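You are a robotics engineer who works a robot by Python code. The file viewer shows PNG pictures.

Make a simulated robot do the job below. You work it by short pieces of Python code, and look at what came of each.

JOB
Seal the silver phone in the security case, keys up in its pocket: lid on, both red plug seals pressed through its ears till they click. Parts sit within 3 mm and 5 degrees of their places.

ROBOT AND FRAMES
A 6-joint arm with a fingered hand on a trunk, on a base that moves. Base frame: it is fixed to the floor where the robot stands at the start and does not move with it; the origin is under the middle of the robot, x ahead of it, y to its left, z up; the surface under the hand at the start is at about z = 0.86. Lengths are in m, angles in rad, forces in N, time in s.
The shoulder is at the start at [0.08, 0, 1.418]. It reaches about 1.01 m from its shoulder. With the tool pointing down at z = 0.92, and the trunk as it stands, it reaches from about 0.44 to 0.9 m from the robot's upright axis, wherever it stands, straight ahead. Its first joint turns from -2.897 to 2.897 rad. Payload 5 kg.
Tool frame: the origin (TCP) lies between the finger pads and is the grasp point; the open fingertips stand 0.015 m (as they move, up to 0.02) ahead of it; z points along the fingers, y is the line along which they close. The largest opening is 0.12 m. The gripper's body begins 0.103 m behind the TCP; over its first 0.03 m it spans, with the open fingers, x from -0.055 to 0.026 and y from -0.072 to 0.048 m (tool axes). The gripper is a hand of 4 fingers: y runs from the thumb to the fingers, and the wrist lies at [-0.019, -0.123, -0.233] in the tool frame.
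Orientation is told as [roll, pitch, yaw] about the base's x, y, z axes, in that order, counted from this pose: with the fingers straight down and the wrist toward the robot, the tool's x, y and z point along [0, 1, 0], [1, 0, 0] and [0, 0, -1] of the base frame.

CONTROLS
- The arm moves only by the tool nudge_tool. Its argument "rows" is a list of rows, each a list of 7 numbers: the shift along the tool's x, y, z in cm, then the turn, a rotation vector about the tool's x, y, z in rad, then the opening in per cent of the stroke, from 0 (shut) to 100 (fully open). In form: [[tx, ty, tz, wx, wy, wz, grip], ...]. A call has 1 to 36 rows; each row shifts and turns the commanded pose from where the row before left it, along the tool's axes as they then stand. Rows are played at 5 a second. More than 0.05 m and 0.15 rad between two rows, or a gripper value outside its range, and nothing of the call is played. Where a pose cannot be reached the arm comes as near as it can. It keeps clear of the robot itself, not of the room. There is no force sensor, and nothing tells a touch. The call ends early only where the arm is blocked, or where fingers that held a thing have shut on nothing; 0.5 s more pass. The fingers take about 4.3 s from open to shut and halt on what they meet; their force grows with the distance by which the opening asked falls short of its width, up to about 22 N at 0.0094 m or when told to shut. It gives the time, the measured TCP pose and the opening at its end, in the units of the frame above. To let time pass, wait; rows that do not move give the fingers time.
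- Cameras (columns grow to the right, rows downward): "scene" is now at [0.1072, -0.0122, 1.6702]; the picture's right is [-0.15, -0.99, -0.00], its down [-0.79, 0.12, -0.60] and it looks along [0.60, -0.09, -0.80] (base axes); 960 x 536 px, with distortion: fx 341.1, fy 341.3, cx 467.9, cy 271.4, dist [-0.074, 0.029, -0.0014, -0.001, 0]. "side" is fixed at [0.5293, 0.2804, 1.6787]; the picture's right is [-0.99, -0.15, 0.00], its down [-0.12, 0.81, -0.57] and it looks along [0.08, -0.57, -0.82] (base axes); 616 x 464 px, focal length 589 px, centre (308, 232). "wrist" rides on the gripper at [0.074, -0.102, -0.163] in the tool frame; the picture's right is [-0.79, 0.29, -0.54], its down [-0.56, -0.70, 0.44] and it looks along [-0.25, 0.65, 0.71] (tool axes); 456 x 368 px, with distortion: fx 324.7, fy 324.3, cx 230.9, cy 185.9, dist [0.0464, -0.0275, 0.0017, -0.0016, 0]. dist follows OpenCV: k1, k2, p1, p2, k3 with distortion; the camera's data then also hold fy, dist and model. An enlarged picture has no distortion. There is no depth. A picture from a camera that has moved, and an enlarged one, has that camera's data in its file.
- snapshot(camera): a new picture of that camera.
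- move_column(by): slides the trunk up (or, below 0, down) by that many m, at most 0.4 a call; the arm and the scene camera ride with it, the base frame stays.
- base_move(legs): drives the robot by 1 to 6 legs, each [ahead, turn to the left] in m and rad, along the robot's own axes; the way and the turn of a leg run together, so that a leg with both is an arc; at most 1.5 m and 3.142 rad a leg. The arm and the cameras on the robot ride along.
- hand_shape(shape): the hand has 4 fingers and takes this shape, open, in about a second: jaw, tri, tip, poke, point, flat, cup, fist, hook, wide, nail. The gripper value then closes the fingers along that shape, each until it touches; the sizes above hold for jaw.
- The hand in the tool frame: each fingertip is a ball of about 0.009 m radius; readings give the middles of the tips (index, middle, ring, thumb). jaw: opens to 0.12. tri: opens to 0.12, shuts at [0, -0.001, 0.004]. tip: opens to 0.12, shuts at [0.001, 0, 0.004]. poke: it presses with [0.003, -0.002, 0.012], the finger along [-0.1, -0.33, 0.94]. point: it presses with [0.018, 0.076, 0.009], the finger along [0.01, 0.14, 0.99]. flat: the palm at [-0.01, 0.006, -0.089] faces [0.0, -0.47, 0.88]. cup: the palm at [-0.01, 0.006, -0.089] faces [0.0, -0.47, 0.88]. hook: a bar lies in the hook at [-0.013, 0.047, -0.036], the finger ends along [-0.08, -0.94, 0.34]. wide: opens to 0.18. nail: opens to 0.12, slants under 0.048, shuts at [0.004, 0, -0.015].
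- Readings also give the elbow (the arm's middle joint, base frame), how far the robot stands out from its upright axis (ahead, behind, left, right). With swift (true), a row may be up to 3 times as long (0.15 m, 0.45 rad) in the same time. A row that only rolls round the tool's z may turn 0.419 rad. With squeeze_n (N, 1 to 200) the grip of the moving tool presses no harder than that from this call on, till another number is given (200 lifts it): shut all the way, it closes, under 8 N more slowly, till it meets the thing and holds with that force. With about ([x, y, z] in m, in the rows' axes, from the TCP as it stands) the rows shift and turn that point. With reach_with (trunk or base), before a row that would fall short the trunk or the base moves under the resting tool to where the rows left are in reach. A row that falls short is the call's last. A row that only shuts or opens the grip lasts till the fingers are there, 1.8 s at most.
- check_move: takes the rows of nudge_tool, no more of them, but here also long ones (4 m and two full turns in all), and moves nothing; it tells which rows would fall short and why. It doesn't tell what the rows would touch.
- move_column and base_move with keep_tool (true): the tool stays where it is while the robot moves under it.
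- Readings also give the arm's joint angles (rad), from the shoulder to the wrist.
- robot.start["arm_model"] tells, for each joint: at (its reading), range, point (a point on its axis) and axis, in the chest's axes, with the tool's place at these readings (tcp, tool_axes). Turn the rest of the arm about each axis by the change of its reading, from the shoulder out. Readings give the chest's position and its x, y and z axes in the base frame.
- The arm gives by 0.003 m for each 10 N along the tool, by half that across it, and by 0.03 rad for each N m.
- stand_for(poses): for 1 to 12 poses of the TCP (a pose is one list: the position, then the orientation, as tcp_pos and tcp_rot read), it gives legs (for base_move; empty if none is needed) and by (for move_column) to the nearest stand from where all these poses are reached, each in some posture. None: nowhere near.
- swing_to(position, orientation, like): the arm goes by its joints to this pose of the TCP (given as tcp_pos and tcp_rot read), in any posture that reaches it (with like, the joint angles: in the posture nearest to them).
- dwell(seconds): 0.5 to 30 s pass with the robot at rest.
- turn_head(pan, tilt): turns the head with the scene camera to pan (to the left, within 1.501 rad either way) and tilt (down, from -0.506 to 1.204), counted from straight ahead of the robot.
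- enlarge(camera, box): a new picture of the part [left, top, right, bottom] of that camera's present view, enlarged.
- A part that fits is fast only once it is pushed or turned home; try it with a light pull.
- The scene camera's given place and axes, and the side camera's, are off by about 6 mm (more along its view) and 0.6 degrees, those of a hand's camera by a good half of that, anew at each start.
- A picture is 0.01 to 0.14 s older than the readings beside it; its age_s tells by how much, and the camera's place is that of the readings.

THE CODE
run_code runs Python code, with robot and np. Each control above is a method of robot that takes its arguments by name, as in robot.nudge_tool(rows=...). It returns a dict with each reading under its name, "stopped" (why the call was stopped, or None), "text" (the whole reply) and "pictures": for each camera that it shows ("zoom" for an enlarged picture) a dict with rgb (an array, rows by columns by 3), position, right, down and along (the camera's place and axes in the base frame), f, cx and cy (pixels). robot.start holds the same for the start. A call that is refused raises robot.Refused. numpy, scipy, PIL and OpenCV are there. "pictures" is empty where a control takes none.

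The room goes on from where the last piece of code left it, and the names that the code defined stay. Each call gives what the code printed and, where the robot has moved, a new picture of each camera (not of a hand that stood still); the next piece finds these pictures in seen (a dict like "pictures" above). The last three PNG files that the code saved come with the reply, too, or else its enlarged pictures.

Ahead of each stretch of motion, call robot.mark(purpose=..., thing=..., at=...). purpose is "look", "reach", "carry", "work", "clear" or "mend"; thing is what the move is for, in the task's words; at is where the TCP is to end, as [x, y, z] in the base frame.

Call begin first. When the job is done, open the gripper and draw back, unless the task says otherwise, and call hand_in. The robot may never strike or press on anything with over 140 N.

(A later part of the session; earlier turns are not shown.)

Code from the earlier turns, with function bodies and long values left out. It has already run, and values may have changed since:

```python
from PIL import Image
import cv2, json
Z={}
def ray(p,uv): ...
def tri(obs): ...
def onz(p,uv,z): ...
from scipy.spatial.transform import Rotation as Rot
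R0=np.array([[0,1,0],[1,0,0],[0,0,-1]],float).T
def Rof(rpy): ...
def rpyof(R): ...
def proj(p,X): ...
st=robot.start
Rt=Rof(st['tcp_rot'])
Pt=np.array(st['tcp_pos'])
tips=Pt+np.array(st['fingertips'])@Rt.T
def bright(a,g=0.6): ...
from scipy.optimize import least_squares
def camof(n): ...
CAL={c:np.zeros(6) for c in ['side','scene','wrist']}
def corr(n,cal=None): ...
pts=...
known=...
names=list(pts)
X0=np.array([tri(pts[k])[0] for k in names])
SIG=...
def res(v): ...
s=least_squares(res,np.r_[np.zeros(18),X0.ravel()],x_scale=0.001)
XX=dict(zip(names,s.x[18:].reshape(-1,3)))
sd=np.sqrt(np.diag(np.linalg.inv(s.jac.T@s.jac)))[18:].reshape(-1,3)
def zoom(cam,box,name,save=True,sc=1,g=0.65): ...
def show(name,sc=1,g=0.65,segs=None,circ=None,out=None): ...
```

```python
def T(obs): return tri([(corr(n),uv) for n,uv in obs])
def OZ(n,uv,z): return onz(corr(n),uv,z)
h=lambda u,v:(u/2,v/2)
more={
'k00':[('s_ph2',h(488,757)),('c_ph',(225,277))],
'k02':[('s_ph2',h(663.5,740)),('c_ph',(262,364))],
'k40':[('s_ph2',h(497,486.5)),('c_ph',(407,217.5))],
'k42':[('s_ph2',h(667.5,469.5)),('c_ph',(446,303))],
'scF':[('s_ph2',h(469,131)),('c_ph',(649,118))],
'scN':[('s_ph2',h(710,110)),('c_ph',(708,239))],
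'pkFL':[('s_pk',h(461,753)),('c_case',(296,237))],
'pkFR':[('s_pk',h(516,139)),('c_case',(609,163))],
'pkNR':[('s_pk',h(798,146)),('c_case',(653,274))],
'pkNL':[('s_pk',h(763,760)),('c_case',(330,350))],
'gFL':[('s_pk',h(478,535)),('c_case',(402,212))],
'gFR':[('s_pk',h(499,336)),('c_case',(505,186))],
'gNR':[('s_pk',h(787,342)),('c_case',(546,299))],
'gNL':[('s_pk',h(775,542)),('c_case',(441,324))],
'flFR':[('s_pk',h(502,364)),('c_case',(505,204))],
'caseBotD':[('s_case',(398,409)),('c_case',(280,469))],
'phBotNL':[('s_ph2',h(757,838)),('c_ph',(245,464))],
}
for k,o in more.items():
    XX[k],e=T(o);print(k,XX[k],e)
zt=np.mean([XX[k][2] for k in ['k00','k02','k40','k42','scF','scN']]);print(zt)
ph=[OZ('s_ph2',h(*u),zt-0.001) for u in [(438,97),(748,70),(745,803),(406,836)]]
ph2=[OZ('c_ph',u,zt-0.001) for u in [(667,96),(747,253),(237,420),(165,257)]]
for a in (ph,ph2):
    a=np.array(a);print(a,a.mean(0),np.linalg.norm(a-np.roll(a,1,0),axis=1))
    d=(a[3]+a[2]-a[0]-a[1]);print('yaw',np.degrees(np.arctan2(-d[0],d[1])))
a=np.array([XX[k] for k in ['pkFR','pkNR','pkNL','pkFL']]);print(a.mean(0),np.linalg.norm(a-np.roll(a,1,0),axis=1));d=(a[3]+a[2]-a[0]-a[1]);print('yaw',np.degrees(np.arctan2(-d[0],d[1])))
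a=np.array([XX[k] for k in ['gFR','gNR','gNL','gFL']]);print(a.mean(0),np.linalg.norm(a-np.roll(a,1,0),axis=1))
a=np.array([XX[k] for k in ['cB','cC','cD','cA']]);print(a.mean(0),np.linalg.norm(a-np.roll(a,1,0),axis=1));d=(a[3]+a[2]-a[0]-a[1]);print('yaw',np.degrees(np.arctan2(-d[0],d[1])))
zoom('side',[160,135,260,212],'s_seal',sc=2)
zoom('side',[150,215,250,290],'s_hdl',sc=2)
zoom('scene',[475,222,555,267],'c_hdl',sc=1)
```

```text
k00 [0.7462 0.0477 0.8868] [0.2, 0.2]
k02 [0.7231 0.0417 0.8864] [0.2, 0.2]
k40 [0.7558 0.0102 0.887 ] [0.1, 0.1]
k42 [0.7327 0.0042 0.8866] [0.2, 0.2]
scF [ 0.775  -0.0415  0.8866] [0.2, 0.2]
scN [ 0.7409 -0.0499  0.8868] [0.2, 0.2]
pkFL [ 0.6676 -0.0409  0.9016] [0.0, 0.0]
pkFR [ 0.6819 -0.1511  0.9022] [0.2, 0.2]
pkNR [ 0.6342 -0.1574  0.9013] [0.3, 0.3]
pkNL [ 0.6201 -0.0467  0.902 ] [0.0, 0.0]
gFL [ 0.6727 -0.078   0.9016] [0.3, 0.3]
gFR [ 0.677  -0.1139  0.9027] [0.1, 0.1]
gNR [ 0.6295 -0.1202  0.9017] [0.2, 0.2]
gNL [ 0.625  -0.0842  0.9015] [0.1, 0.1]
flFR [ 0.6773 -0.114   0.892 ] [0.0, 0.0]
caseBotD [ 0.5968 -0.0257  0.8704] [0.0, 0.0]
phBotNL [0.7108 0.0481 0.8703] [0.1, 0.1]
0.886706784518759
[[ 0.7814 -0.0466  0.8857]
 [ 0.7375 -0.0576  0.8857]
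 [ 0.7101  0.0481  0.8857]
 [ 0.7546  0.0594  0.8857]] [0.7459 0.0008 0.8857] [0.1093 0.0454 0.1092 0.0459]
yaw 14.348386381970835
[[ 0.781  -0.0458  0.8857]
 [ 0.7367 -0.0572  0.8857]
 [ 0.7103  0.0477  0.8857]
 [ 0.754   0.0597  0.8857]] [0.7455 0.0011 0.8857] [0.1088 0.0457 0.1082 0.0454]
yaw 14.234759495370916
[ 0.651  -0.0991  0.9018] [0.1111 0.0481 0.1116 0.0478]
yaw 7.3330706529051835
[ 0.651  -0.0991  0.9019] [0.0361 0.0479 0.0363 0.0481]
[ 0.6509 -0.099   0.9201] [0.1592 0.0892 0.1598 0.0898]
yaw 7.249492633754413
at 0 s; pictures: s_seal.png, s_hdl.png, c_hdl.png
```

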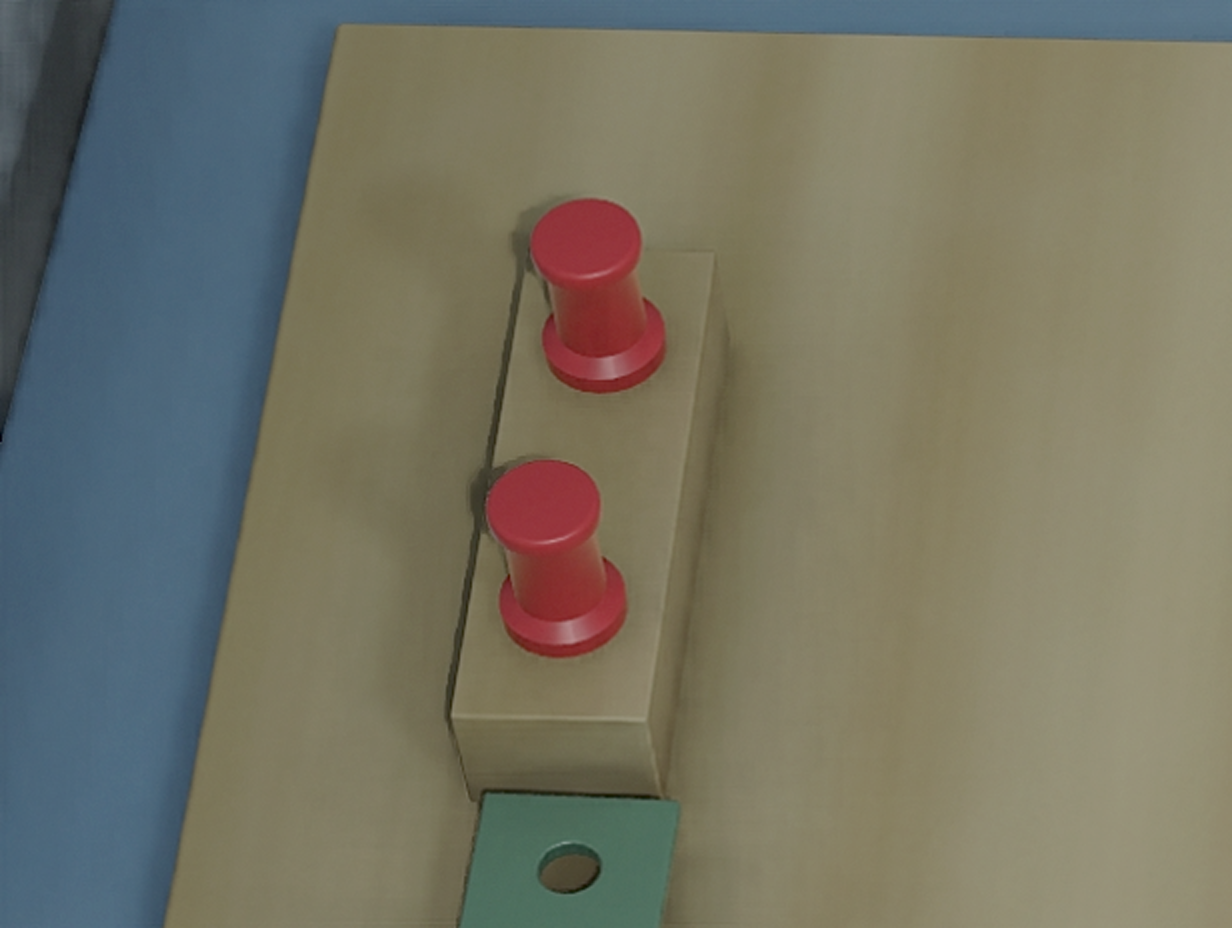

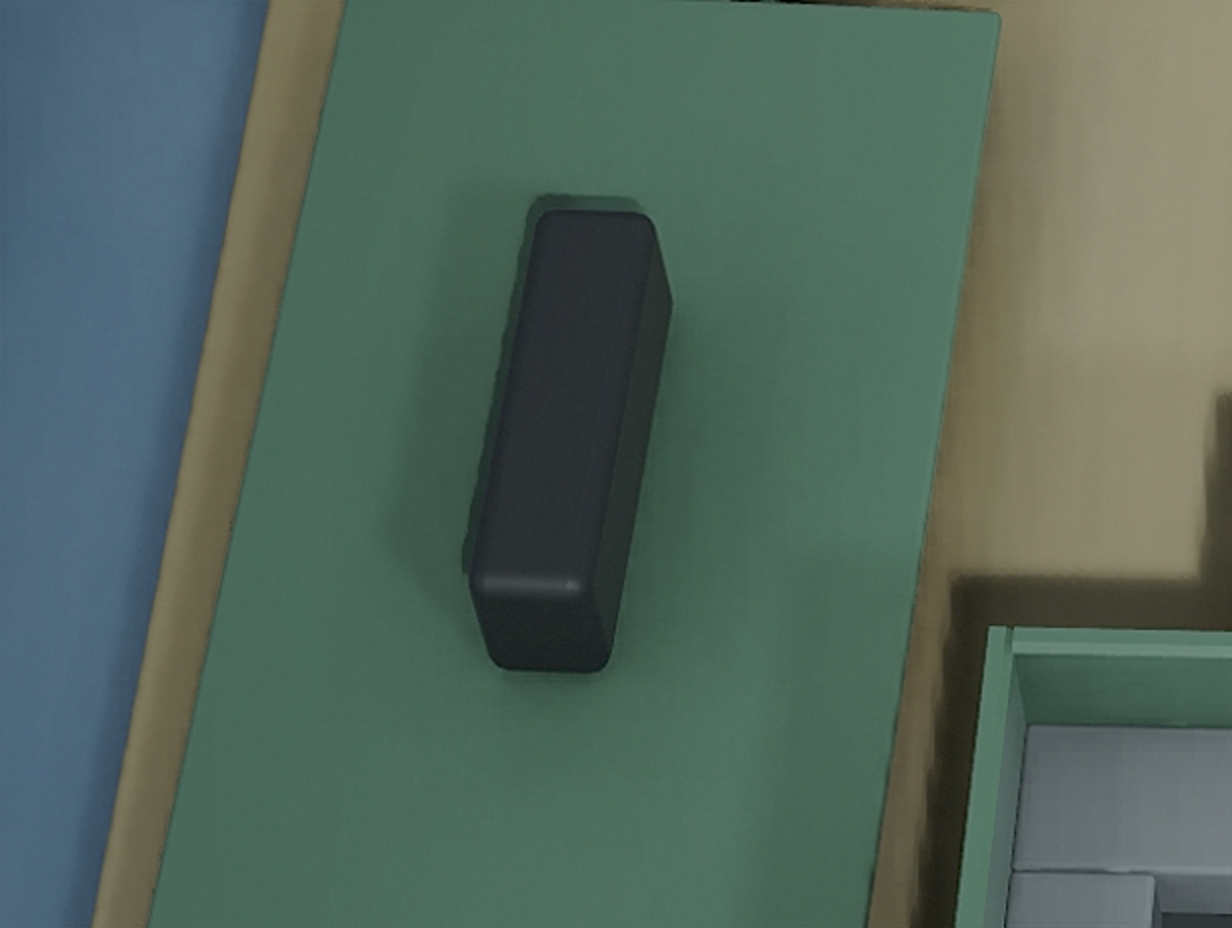

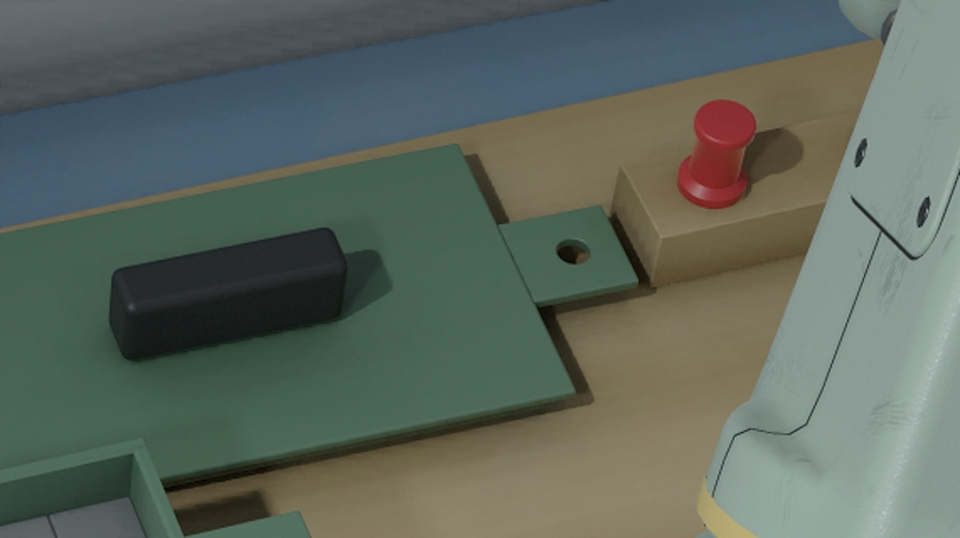

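```python
more2={
's1t':[('s_seal',h(544,503)),('c_hdl',(725,121)),('w_seals',(218,167))],
's2t':[('s_seal',h(586,238)),('w_seals',(344.5,228))],
'blkNL':[('s_seal',h(646,719)),('c_hdl',(661,236)),('w_seals',(123,204))],
'blkFL':[('s_seal',h(451,715)),('c_hdl',(621,165)),('w_seals',(147,129))],
'hNL':[('s_hdl',h(592,587)),('c_hdl',(127,303))],
'hFR':[('s_hdl',h(538,210)),('c_hdl',(331,227))],
'hFL':[('s_hdl',h(470,583)),('c_hdl',(111,270))],
'hNR':[('s_hdl',h(654,213)),('c_hdl',(347,259))],
}
for k,o in more2.items():
    XX[k],e=T(o);print(k,XX[k],e)
print('table far edge',OZ('s_seal',h(110,0),0.86),OZ('s_phone',(0,15),0.86),OZ('s_lid',(103,464),0.86),'wall',OZ('s_lid',(85,464),0.86))
Z['s_0']=robot.start['pictures']['side'];Z['c_0']=robot.start['pictures']['scene']
print('table near',OZ('s_0',(440,350),0.86),OZ('s_0',(424,150),0.86))
last=robot.start
def pose(): return np.array(last['tcp_pos']),Rof(last['tcp_rot'])
def rows_from(poses,grips,P=None,R=None):
    if P is None:P,R=pose()
    rows=[]
    for (p,r),g in zip(poses,grips):
        rows.append([*(R.T@(p-P)*100),*Rot.from_matrix(R.T@r).as_rotvec(),float(np.clip(g,0,100))]);P,R=p,r
    return [[float(x) for x in r] for r in rows]
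from scipy.special import comb
def path(ctrl,R1,g0,g1,n,P=None,R=None,rs=(0,1),gs=(0,1)):
    # Bezier through control points, eased by arc length
    if P is None:P,R=pose()
    C=np.array([P]+[np.array(c,float) for c in ctrl]);m=len(C)-1
    t=np.linspace(0,1,400);B=sum(comb(m,i)*(t**i*(1-t)**(m-i))[:,None]*C[i] for i in range(m+1))
    L=np.r_[0,np.cumsum(np.linalg.norm(np.diff(B,axis=0),axis=1)+1e-12)];L/=L[-1]
    w=Rot.from_matrix(R.T@R1).as_rotvec();ps=[];gr=[]
    for k in range(1,n+1):
        s=0.5-0.5*np.cos(np.pi*k/n)
        p=np.array([np.interp(s,L,B[:,j]) for j in range(3)])
        a=np.clip((s-rs[0])/(rs[1]-rs[0]),0,1);b=np.clip((k/n-gs[0])/(gs[1]-gs[0]),0,1)
        ps.append((p,R@Rot.from_rotvec(w*a).as_matrix()));gr.append(g0+(g1-g0)*b)
    return rows_from(ps,gr,P,R)
def Ry(deg,pitch=0): return Rof([0,np.radians(pitch),np.radians(deg)])
way=[([0.7457,0.001,0.95],14.3),([0.7457,0.001,0.885],14.3),([0.651,-0.099,0.97],7.3),([0.651,-0.099,0.905],7.3),([0.772,-0.21,0.97],5.8),([0.772,-0.21,0.895],5.8),([0.789,-0.342,0.97],0),([0.789,-0.342,0.908],0),([0.795,-0.392,0.908],0),([0.795,-0.392,0.98],0),([0.639,-0.004,0.95],0)]
print(robot.check_move(rows=rows_from([(np.array(p),Ry(y)) for p,y in way],[50]*len(way)))['text'])
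```

```text
s1t [ 0.7897 -0.3422  0.914 ] [0.2, 0.2, 0.1]
s2t [ 0.7963 -0.3927  0.9127] [0.1, 0.1]
blkNL [ 0.7736 -0.3247  0.8903] [0.2, 0.5, 0.6]
blkFL [ 0.8014 -0.3218  0.8891] [0.1, 0.4, 0.3]
hNL [ 0.7595 -0.1797  0.9055] [0.5, 0.5]
hFR [ 0.7825 -0.2381  0.8995] [0.1, 0.1]
hFL [ 0.7754 -0.1794  0.9015] [0.4, 0.4]
hNR [ 0.7666 -0.2378  0.9039] [0.7, 0.7]
table far edge [ 0.9014 -0.4768  0.86  ] [ 0.8616 -0.081   0.86  ] [ 0.8599 -0.0794  0.86  ] wall [ 0.8709 -0.0778  0.86  ]
table near [ 0.3793 -0.1111  0.86  ] [ 0.4161 -0.5136  0.86  ]
would fall short: row 9, 10 (row 9: the arm is stretched; short by 0.034 m and 0.0 rad; another posture of the arm reaches the last pose; with reach_with the robot looks for a place from which the rows are in reach)
fingertips at the last pose, as now bent (base frame): [[0.707, 0.004, 0.947], [0.708, -0.018, 0.946], [0.708, -0.04, 0.951], [0.57, -0.004, 0.949]]
at 0 s; pictures: scene, wrist, side
```

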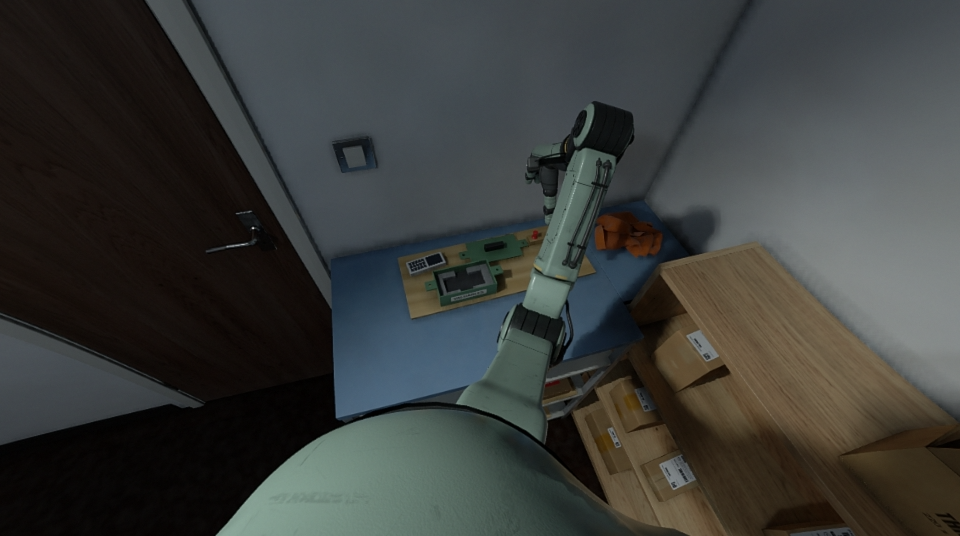

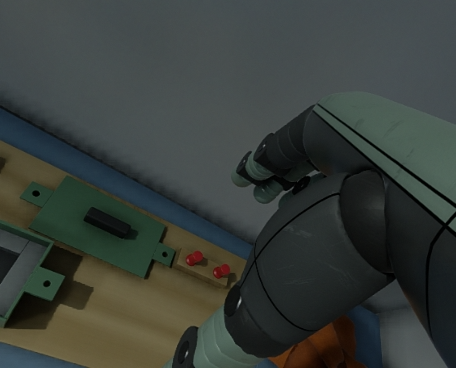

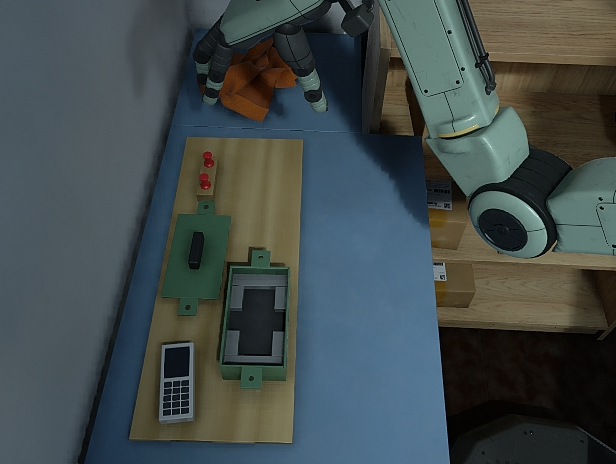

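```python
PH=np.array([0.7457,0.001,0.8867])
robot.mark(purpose='reach',thing='silver phone',at=[0.7457,0.001,0.886])
last=robot.hand_shape(shape='tip');print(last['text'])
LOG=[last]
def go(rows,**k):
    global last
    last=robot.nudge_tool(rows=rows,**k);LOG.append(last);print(last['text']);return last
rows=path([[0.71,-0.08,1.12],[0.7457,0.001,1.05],[0.7457,0.001,0.925]],Ry(14.3),100,48,16,rs=(0,0.9),gs=(0,0.85))
go(rows)
```

```text
t: 0.9
tcp_pos: [0.6597, -0.2738, 1.168]
tcp_rot: [0.0, -0.001, 0.001]
width: 0.1162
shape: tip
fingertips: [[-0.0006, 0.0642, 0.0048], [-0.0117, -0.004, -0.0505], [-0.0331, -0.008, -0.0627], [-0.0002, -0.0695, 0.0024]]
joint angles: [0.571, 0.764, 0.0, 1.74, 0.353, -1.918, -0.349]
elbow: [0.3412, -0.1662, 1.1528]
trunk travel left (down, up): [-0.698, 0.142]
robot x, y, heading: [-0.0051, 0.0004, -0.001]
stands out: [0.736, 0.296, 0.338, 0.343]
chest position: [0.0006, 0.001, 1.4187]
chest axes: [[1.0, 0.0, 0.0], [0.0, 1.0, 0.0001], [0.0, -0.0001, 1.0]]
head pan, tilt: [-0.155, 0.922]
t: 4.6
tcp_pos: [0.7451, 0.0015, 0.9256]
tcp_rot: [0.0, 0.0, 0.249]
width: 0.0576
shape: tip
fingertips: [[0.0, 0.0381, 0.0036], [-0.0116, -0.0036, -0.0544], [-0.0326, -0.0076, -0.0641], [-0.0001, -0.0383, 0.0033]]
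joint angles: [0.087, 0.478, 0.0, 1.452, 0.208, -1.318, -0.323]
elbow: [0.3028, -0.0208, 1.0758]
joints allow a turn about the tool's z of: [2.094, -1.222]
trunk travel left (down, up): [-0.698, 0.142]
robot x, y, heading: [-0.0051, 0.0004, -0.001]
stands out: [0.809, 0.296, 0.338, 0.338]
chest position: [0.0006, 0.0011, 1.4187]
chest axes: [[1.0, 0.0, 0.0], [0.0, 1.0, 0.0], [0.0, 0.0, 1.0]]
head pan, tilt: [-0.155, 0.922]
at 5 s; pictures: scene, wrist, side
```

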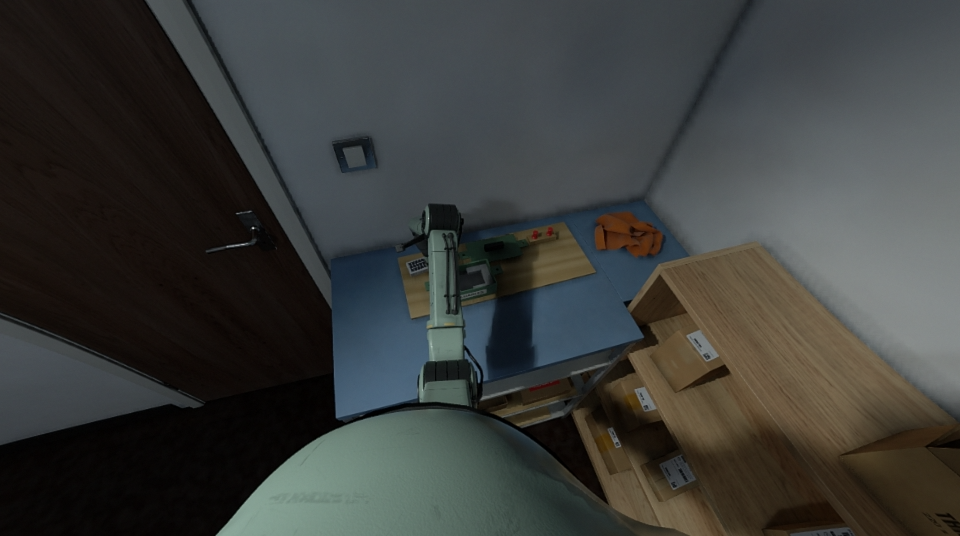

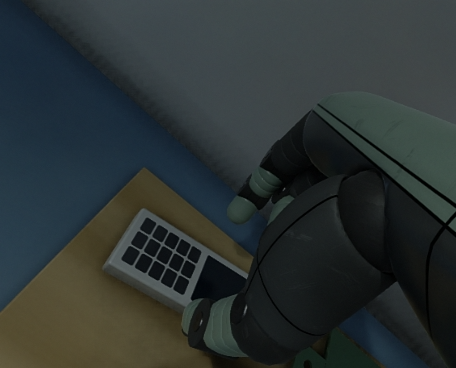

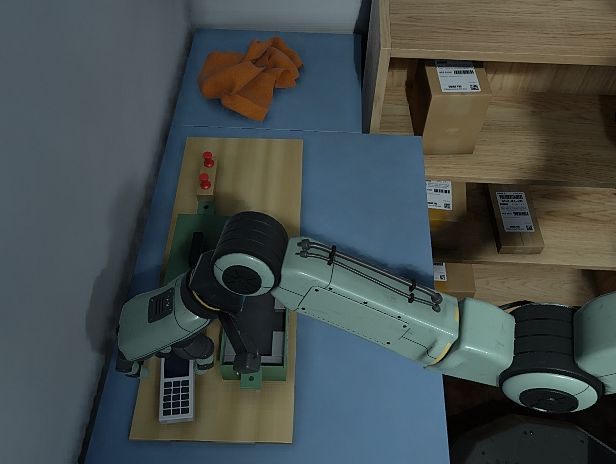

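```python
def tipsnow():
    P,R=pose();return P+np.array(last['fingertips'])@R.T
def rect(c,yaw,L,W,z=None):
    a=np.radians(yaw);ex=np.array([np.cos(a),np.sin(a),0]);ey=np.array([-np.sin(a),np.cos(a),0]);c=np.array(c,float)
    if z is not None:c=np.r_[c[:2],z]
    return [c+sx*W/2*ex+sy*L/2*ey for sx,sy in [(1,1),(1,-1),(-1,-1),(-1,1),(1,1)]]
t1=tipsnow()
zoom('side',[105,325,235,425],'s_1',save=False);zoom('wrist',[95,170,295,360],'w_1',save=False)
for n,sc in [('s_1',2),('w_1',3)]:
    show(n,sc,segs=[rect(PH,14.3,.109,.0455,.8857)],circ=[(t1[0],.009),(t1[3],.009)])
zoom('scene',[510,212,590,257],'c_seal',sc=1)
```

```text
at 5 s; pictures: s_1.png, w_1.png, c_seal.png
```

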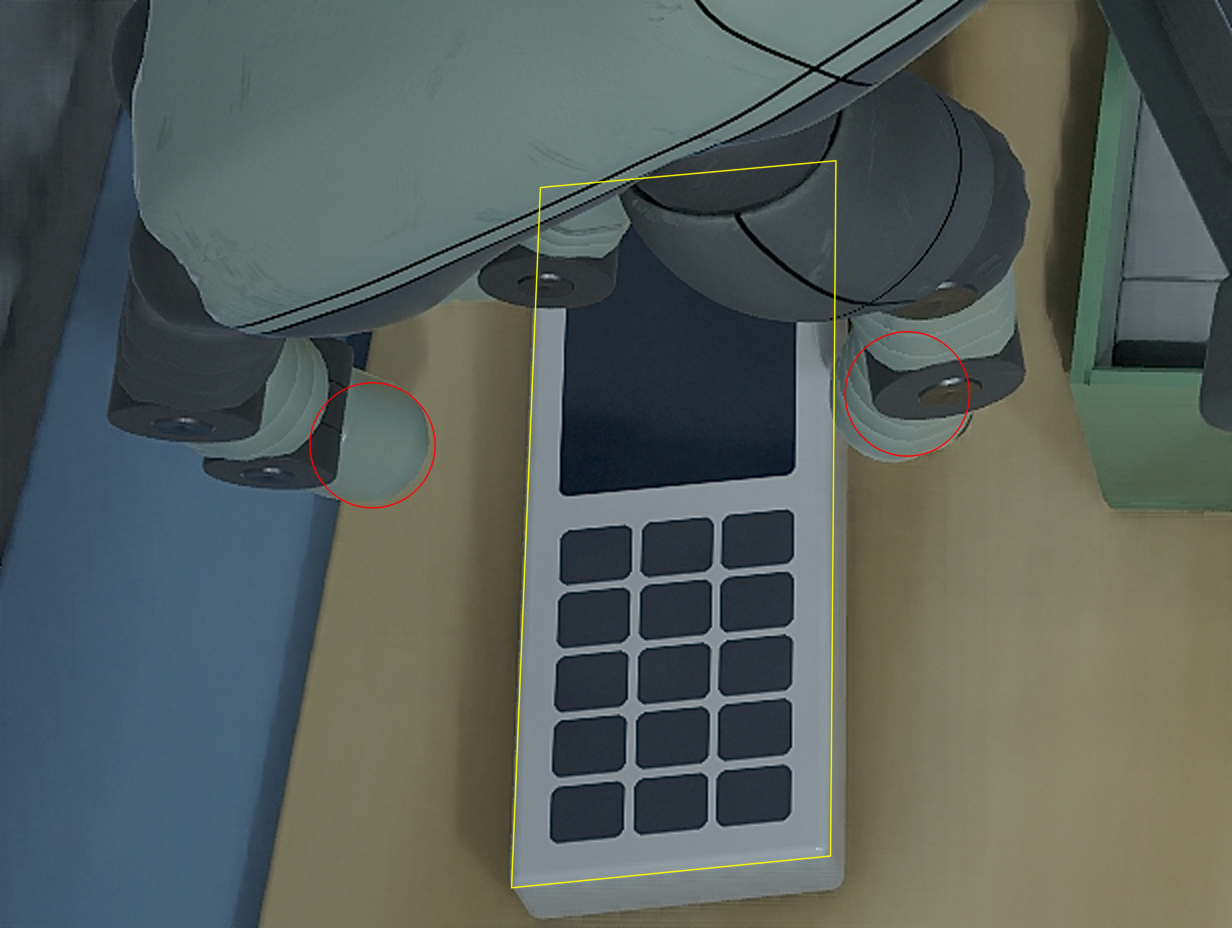

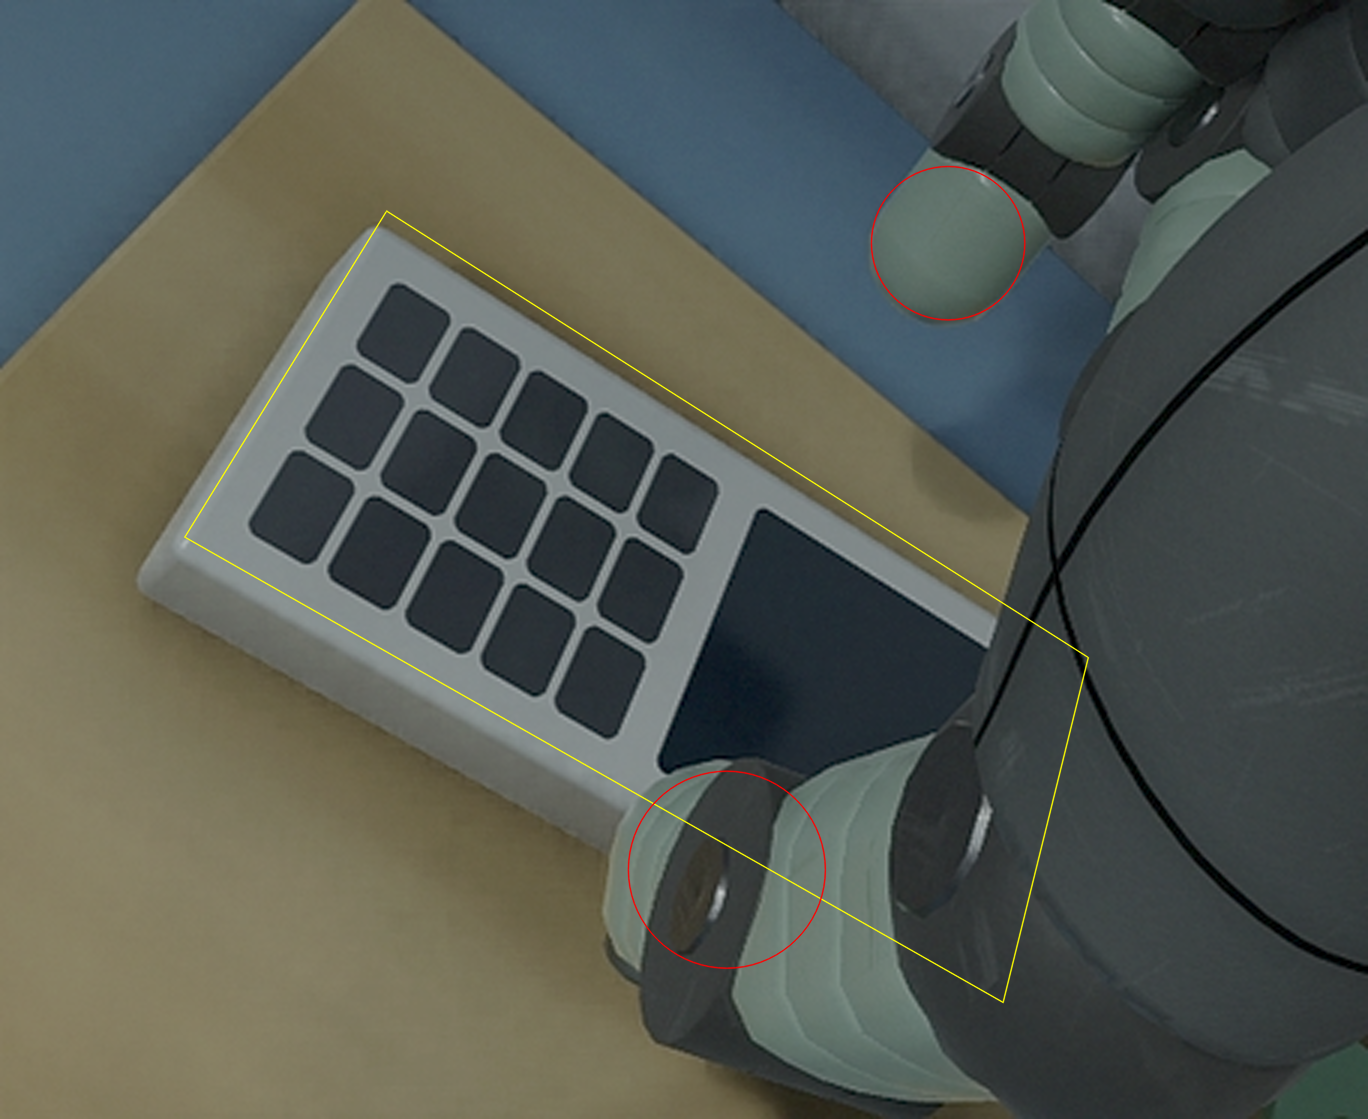

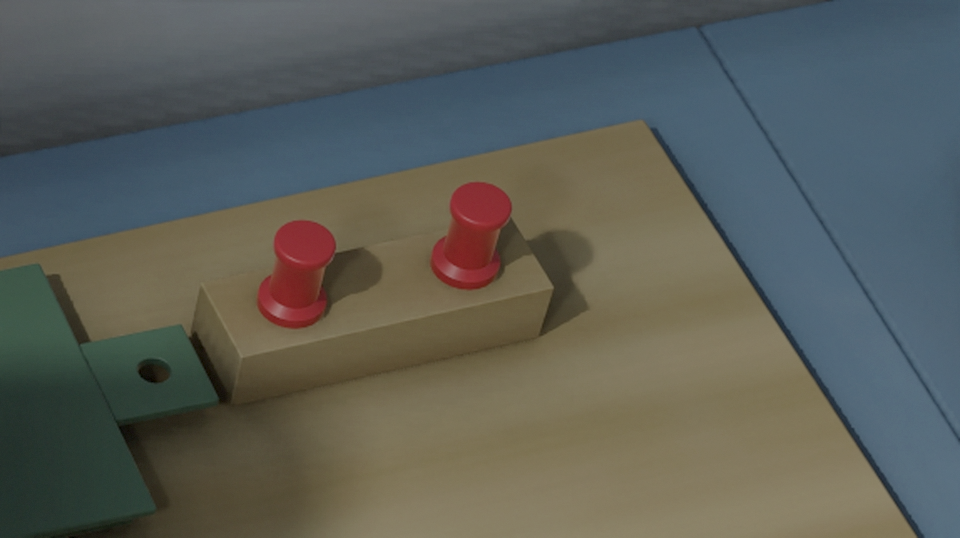

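```python
t3=lambda u,v:(u/3,v/3)
for k in ['k00','k02','k40','k42','pkFL','pkFR','pkNR','pkNL']: pts[k]=list(more[k])
pts['k00'].append(('w_1',t3(403,333)));pts['k02'].append(('w_1',t3(301.5,507)));pts['k40'].append(('w_1',t3(678,504)));pts['k42'].append(('w_1',t3(600.5,683)))
pts['s1']=more2['s1t']+[('c_seal',(305,241.5))];pts['s2']=more2['s2t']+[('c_seal',(481.5,203.5))]
pts['bFR']=[('s_seal',h(338,24)),('c_seal',(644,120))]
pts['bFL']=[('s_phone',(35,460)),('c_ph',(47,185))]
pts['leR']=[('s_seal',h(569.5,867)),('c_hdl',(573.5,251)),('w_seals',(68.5,161))]
known+= [('s_1',h(366,440),t1[0]),('s_1',h(895,399),t1[3]),('w_1',t3(945,247),t1[0]),('w_1',t3(712,880),t1[3])]
FLAT=[['cA','cB','cC','cD'],['ceL','ceR'],['lFL','lFR','lNR','lNL','leL','leR'],['k00','k02','k40','k42'],['s1','s2'],['bFL','bFR'],['pkFL','pkFR','pkNR','pkNL']]
WOFF={}
def wkey(n): return tuple(np.round(Z[n]['position'],4))
def BA(verbose=True):
    names=list(pts);X0=np.array([T(pts[k])[0] for k in names])
    wk=sorted({wkey(n) for k in names for n,_ in pts[k] if n[0]=='w'});nw=len(wk)
    def res(v):
        cal={c:v[6*i:6*i+6] for i,c in enumerate(CAL)};wo=v[18:18+6*nw].reshape(-1,6);X=dict(zip(names,v[18+6*nw:].reshape(-1,3)))
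        r=[cal[c]/SIG[c] for c in cal]+[(wo/np.r_[[.0004]*3,[.001]*3]).ravel()];cc={}
        def C(n,off=True):
            if (n,off) not in cc:
                c2=cal
                if n[0]=='w' and off:c2={'wrist':cal['wrist']+wo[wk.index(wkey(n))]}
                cc[n,off]=corr(n,c2)
            return cc[n,off]
        for k in names:
            for n,uv in pts[k]:
                u,z=proj(C(n),X[k]);r.append((u[0]-uv)/0.8)
        for n,uv,P in known:
            u,z=proj(C(n,False),P);r.append((u[0]-uv)*z/Z[n]['f']/0.001)
        for g in FLAT:
            zz=np.array([X[k][2] for k in g]);r.append((zz-zz.mean())/0.0002)
        return np.concatenate(r)
    s=least_squares(res,np.r_[np.concatenate(list(CAL.values())),np.zeros(6*nw),X0.ravel()],x_scale=0.001,loss='soft_l1',f_scale=2)
    print(s.cost,len(s.fun))
    for i,c in enumerate(CAL):CAL[c]=s.x[6*i:6*i+6];print(c,CAL[c])
    print(s.x[18:18+6*nw].reshape(-1,6))
    XX.update(zip(names,s.x[18+6*nw:].reshape(-1,3)))
    sd=np.sqrt(np.diag(np.linalg.inv(s.jac.T@s.jac)))[18+6*nw:].reshape(-1,3)
    if verbose:
        for k,e in zip(names,sd):print(k,XX[k],e)
BA()
P,R=pose()
for k,o in {'iDIP':[('s_1',h(268,474)),('w_1',t3(968,90))],'tDIP':[('s_1',h(949,390)),('w_1',t3(700,897))],'tPIP':[('s_1',h(944,300)),('w_1',t3(965,830))],'itip':[('s_1',h(366,440)),('w_1',t3(945,247))],'ttip':[('s_1',h(895,399)),('w_1',t3(712,880))]}.items():
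    X,e=T(o);print(k,R.T@(X-P),e)
```

```text
37.13206641219794 202
side [ 0.0017 -0.0009  0.006   0.0031  0.0086 -0.0078]
scene [ 0.0085 -0.0014 -0.0003 -0.0022  0.0045 -0.0022]
wrist [ 0.002  -0.001   0.0023  0.002  -0.0008 -0.0063]
[[ 0.     -0.     -0.0001  0.0001 -0.0001 -0.0002]
 [ 0.0001 -0.0001  0.      0.0002  0.0002 -0.0001]]
ceL [ 0.6379 -0.0047  0.9189] [0.0007 0.0006 0.0014]
ceR [ 0.6625 -0.1946  0.919 ] [0.0008 0.0008 0.0014]
leL [ 0.7612 -0.1144  0.8791] [0.001  0.0008 0.0016]
leR [ 0.7814 -0.305   0.8792] [0.0012 0.0011 0.0016]
s1 [ 0.7901 -0.3425  0.9132] [0.0012 0.0012 0.0015]
s2 [ 0.7964 -0.3922  0.9132] [0.0013 0.0013 0.0015]
bFL [0.7892 0.0843 0.8689] [0.0011 0.0007 0.0019]
cA [ 0.6846 -0.0151  0.9191] [0.0008 0.0006 0.0014]
cB [ 0.705  -0.173   0.9191] [0.0009 0.0008 0.0014]
cC [ 0.6167 -0.1848  0.9193] [0.0009 0.0008 0.0014]
cD [ 0.5959 -0.0263  0.9193] [0.0009 0.0007 0.0014]
lFL [ 0.8066 -0.1264  0.8791] [0.0011 0.0008 0.0016]
lFR [ 0.8239 -0.2838  0.8792] [0.0013 0.0012 0.0016]
lNR [ 0.7349 -0.2936  0.8791] [0.0011 0.0011 0.0016]
lNL [ 0.7186 -0.1359  0.8791] [0.001  0.0008 0.0016]
k00 [0.7451 0.0472 0.8859] [0.0009 0.0006 0.0016]
k02 [0.7219 0.0412 0.8858] [0.0009 0.0006 0.0016]
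k40 [0.7549 0.0097 0.8859] [0.0009 0.0006 0.0016]
k42 [0.7317 0.0037 0.8858] [0.0009 0.0006 0.0016]
pkFL [ 0.6667 -0.0416  0.9012] [0.0008 0.0006 0.0014]
pkFR [ 0.6816 -0.1519  0.9012] [0.0008 0.0007 0.0014]
pkNR [ 0.6337 -0.1581  0.9012] [0.0008 0.0008 0.0014]
pkNL [ 0.6194 -0.0476  0.9012] [0.0007 0.0007 0.0014]
bFR [ 0.8613 -0.469   0.8688] [0.0018 0.0018 0.0019]
iDIP [ 0.0094  0.0479 -0.0098] [0.3, 0.3]
tDIP [ 0.0097 -0.0483 -0.0186] [0.4, 0.4]
tPIP [ 0.0159 -0.0537 -0.0648] [0.3, 0.3]
itip [-0.0001  0.0377  0.0032] [0.2, 0.2]
ttip [-0.0018 -0.037   0.0084] [0.2, 0.2]
at 5 s; pictures: none, as the robot has not moved
```

```python
for k,o in {'iDIP':[('s_hand',h(241,604)),('w_hand',h(246,326))],'iPIP':[('s_hand',h(277,479)),('w_hand',h(394,204))],'itip':[('s_hand',h(233,643)),('w_hand',h(243,436))],
            'tDIP':[('s_hand',h(1024,629)),('c_hand',h(898,763))],'tPIP':[('s_hand',h(942,443)),('c_hand',h(890,568))],'ttip':[('s_hand',(537,351)),('c_hand',(470.5,436))]}.items():
    X,e=T(o);print(k,Rt.T@(X-Pt),e)
zoom('wrist',[210,95,330,235],'w_1b',sc=2)
for yaw in [14.3-90,14.3+90]:
    w=[([0.745,0.0,0.925],14.3+(yaw-14.3)/2),([0.745,0.0,0.925],yaw),([0.745,0.0,0.885],yaw),([0.745,0.0,0.96],yaw),([0.65,-0.1,0.96],yaw-7),([0.65,-0.1,0.91],yaw-7)]
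    print(yaw,robot.check_move(rows=rows_from([(np.array(p),Ry(y)) for p,y in w],[100]*len(w)))['text'])
```

```text
iDIP [ 0.0186  0.0619 -0.0145] [0.2, 0.2]
iPIP [ 0.0215  0.052  -0.0433] [0.3, 0.3]
itip [0.0084 0.0681 0.0032] [0.0, 0.0]
tDIP [ 0.0122 -0.0626 -0.0218] [0.1, 0.1]
tPIP [ 0.0175 -0.0503 -0.0608] [0.2, 0.2]
ttip [ 0.0007 -0.0695  0.0027] [0.1, 0.1]
-75.7 every row is in reach
fingertips at the last pose, as now bent (base frame): [[0.656, -0.138, 0.906], [0.639, -0.098, 0.965], [0.617, -0.097, 0.975], [0.646, -0.063, 0.907]]
104.3 would fall short: row 2, 3, 4, 5 (row 2: the arm is stretched; short by 0.002 m and 0.157 rad; another posture of the arm reaches the last pose; with reach_with the robot looks for a place from which the rows are in reach)
fingertips at the last pose, as now bent (base frame): [[0.646, -0.063, 0.906], [0.663, -0.103, 0.965], [0.685, -0.104, 0.975], [0.656, -0.138, 0.907]]
at 5 s; pictures: scene, wrist, side, w_1b.png
```

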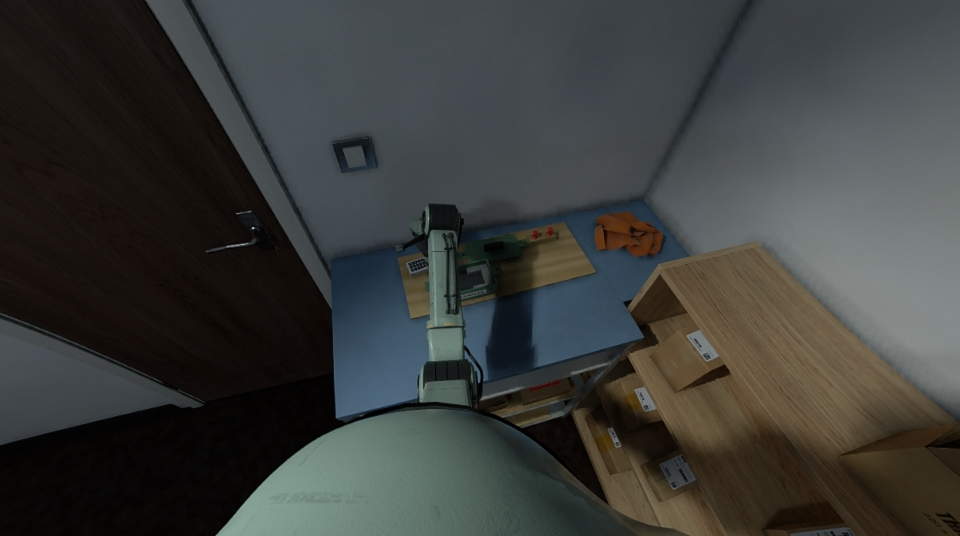

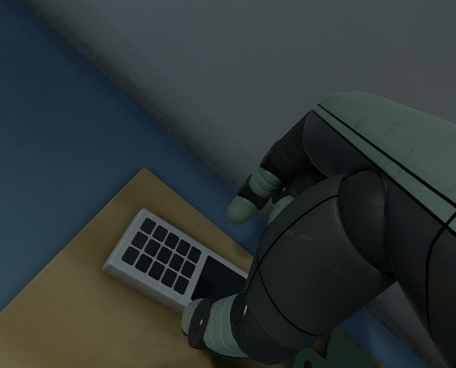

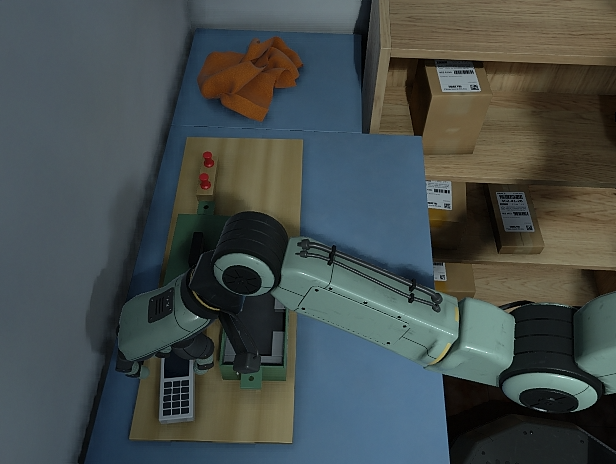

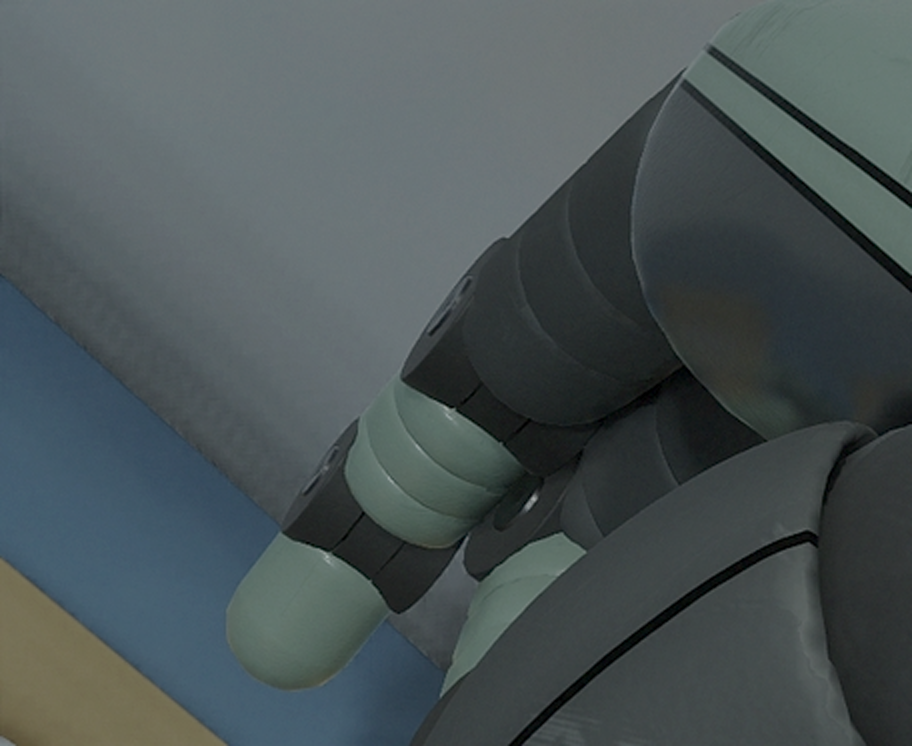

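```python
zt=XX['k00'][2]
a=np.array([OZ('s_ph2',h(*u),zt-0.001) for u in [(438,97),(748,70),(745,803),(406,836)]]+[OZ('c_ph',u,zt-0.001) for u in [(667,96),(747,253),(237,420),(165,257)]])
PH=a.mean(0);PH[2]=zt
d=XX['k00']+XX['k02']-XX['k40']-XX['k42'];print(PH,np.degrees(np.arctan2(-d[0],d[1])))
km=(XX['k00']+XX['k02']+XX['k40']+XX['k42'])/4;PHY=14.55
print('key middle in phone frame',Rot.from_euler('z',-PHY,degrees=True).apply(km-PH))
Rph=Ry(PHY-90)@Rot.from_rotvec([-0.015,0,0]).as_matrix()
print('tip heights',(Rph@np.array([[0,0.0635,0.0046],[0,-0.0635,0.0024]]).T).T)
P,R=pose();n=18;ps=[];gr=[]
w=Rot.from_matrix(R.T@Rph).as_rotvec();tgt=np.r_[PH[:2],0.905]
for k in range(1,n+1):
    s=0.5-0.5*np.cos(np.pi*k/n);b=np.clip((k-7)/11,0,1);s2=0.5-0.5*np.cos(np.pi*b)
    p=P+(tgt-P)*np.array([s,s,s2]);ps.append((p,R@Rot.from_rotvec(w*s).as_matrix()));gr.append(48+52*np.clip((k-5)/11,0,1))
rows=rows_from(ps,gr)
c=robot.check_move(rows=rows)['text'];print(c)
if c.startswith('every'):
    robot.mark(purpose='reach',thing='silver phone',at=[float(PH[0]),float(PH[1]),0.885])
    go(rows)
```

```text
[0.7447 0.0005 0.8859] 14.58880240986461
key middle in phone frame [ 0.0001  0.0258 -0.    ]
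tip heights [[ 0.016  -0.0615 -0.0036]
 [-0.0159  0.0614 -0.0034]]
every row is in reach
fingertips at the last pose, as now bent (base frame): [[0.756, -0.037, 0.901], [0.733, 0.002, 0.96], [0.712, 0.0, 0.97], [0.737, 0.037, 0.901]]
t: 8.6
tcp_pos: [0.7468, -0.0007, 0.9045]
tcp_rot: [-0.003, -0.015, -1.319]
width: 0.1143
shape: tip
fingertips: [[0.0005, 0.0677, 0.0038], [-0.0116, -0.0036, -0.0544], [-0.0326, -0.0076, -0.0641], [-0.0001, -0.07, 0.0025]]
joint angles: [-0.188, 0.675, 0.0, 1.04, -0.661, -1.648, 1.429]
elbow: [0.3587, 0.0519, 1.1247]
joints allow a turn about the tool's z of: [0.524, -2.793]
trunk travel left (down, up): [-0.698, 0.142]
robot x, y, heading: [-0.0051, 0.0004, -0.001]
stands out: [0.805, 0.296, 0.338, 0.338]
chest position: [0.0008, 0.0012, 1.4187]
chest axes: [[1.0, 0.0, -0.0001], [0.0, 1.0, 0.0], [0.0001, 0.0, 1.0]]
head pan, tilt: [-0.155, 0.922]
at 9 s; pictures: scene, wrist, side
```

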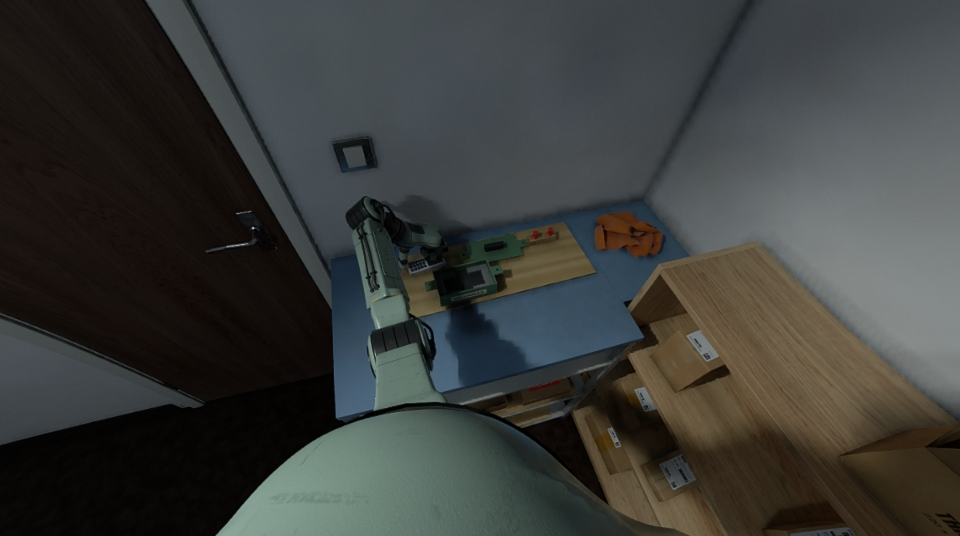

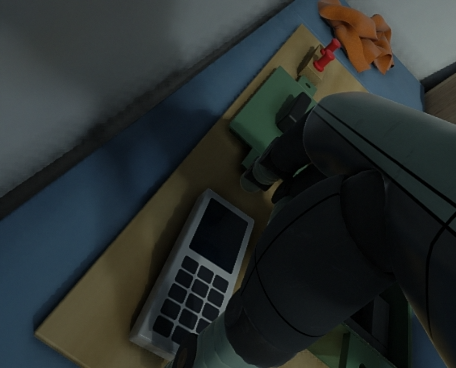

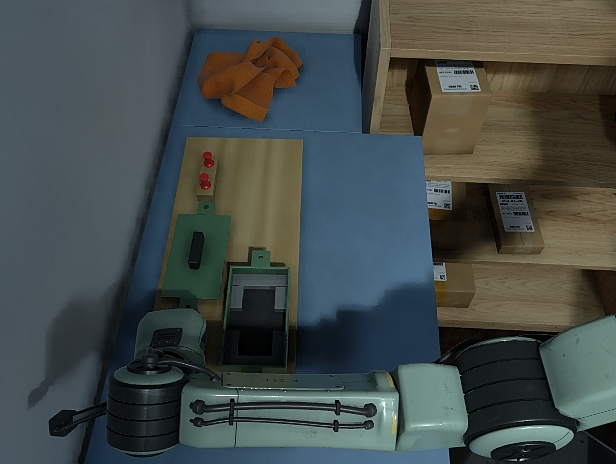

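```python
t2=tipsnow()
zoom('scene',[382,238,471,288],'c_2',save=False);zoom('wrist',[90,158,340,368],'w_2',save=False)
for n,sc in [('c_2',1.5),('w_2',3)]:
    show(n,sc,g=0.5,segs=[rect(PH,PHY,.109,.0455,.885)],circ=[(t2[0],.009),(t2[3],.009)])
zoom('wrist',[215,15,365,140],'w_2b',save=False);show('w_2b',2,circ=[(XX[k],.002) for k in ['s1','s2','leR','lFL','lFR','bFR']])
```

```text
at 9 s; pictures: c_2.png, w_2.png, w_2b.png
```

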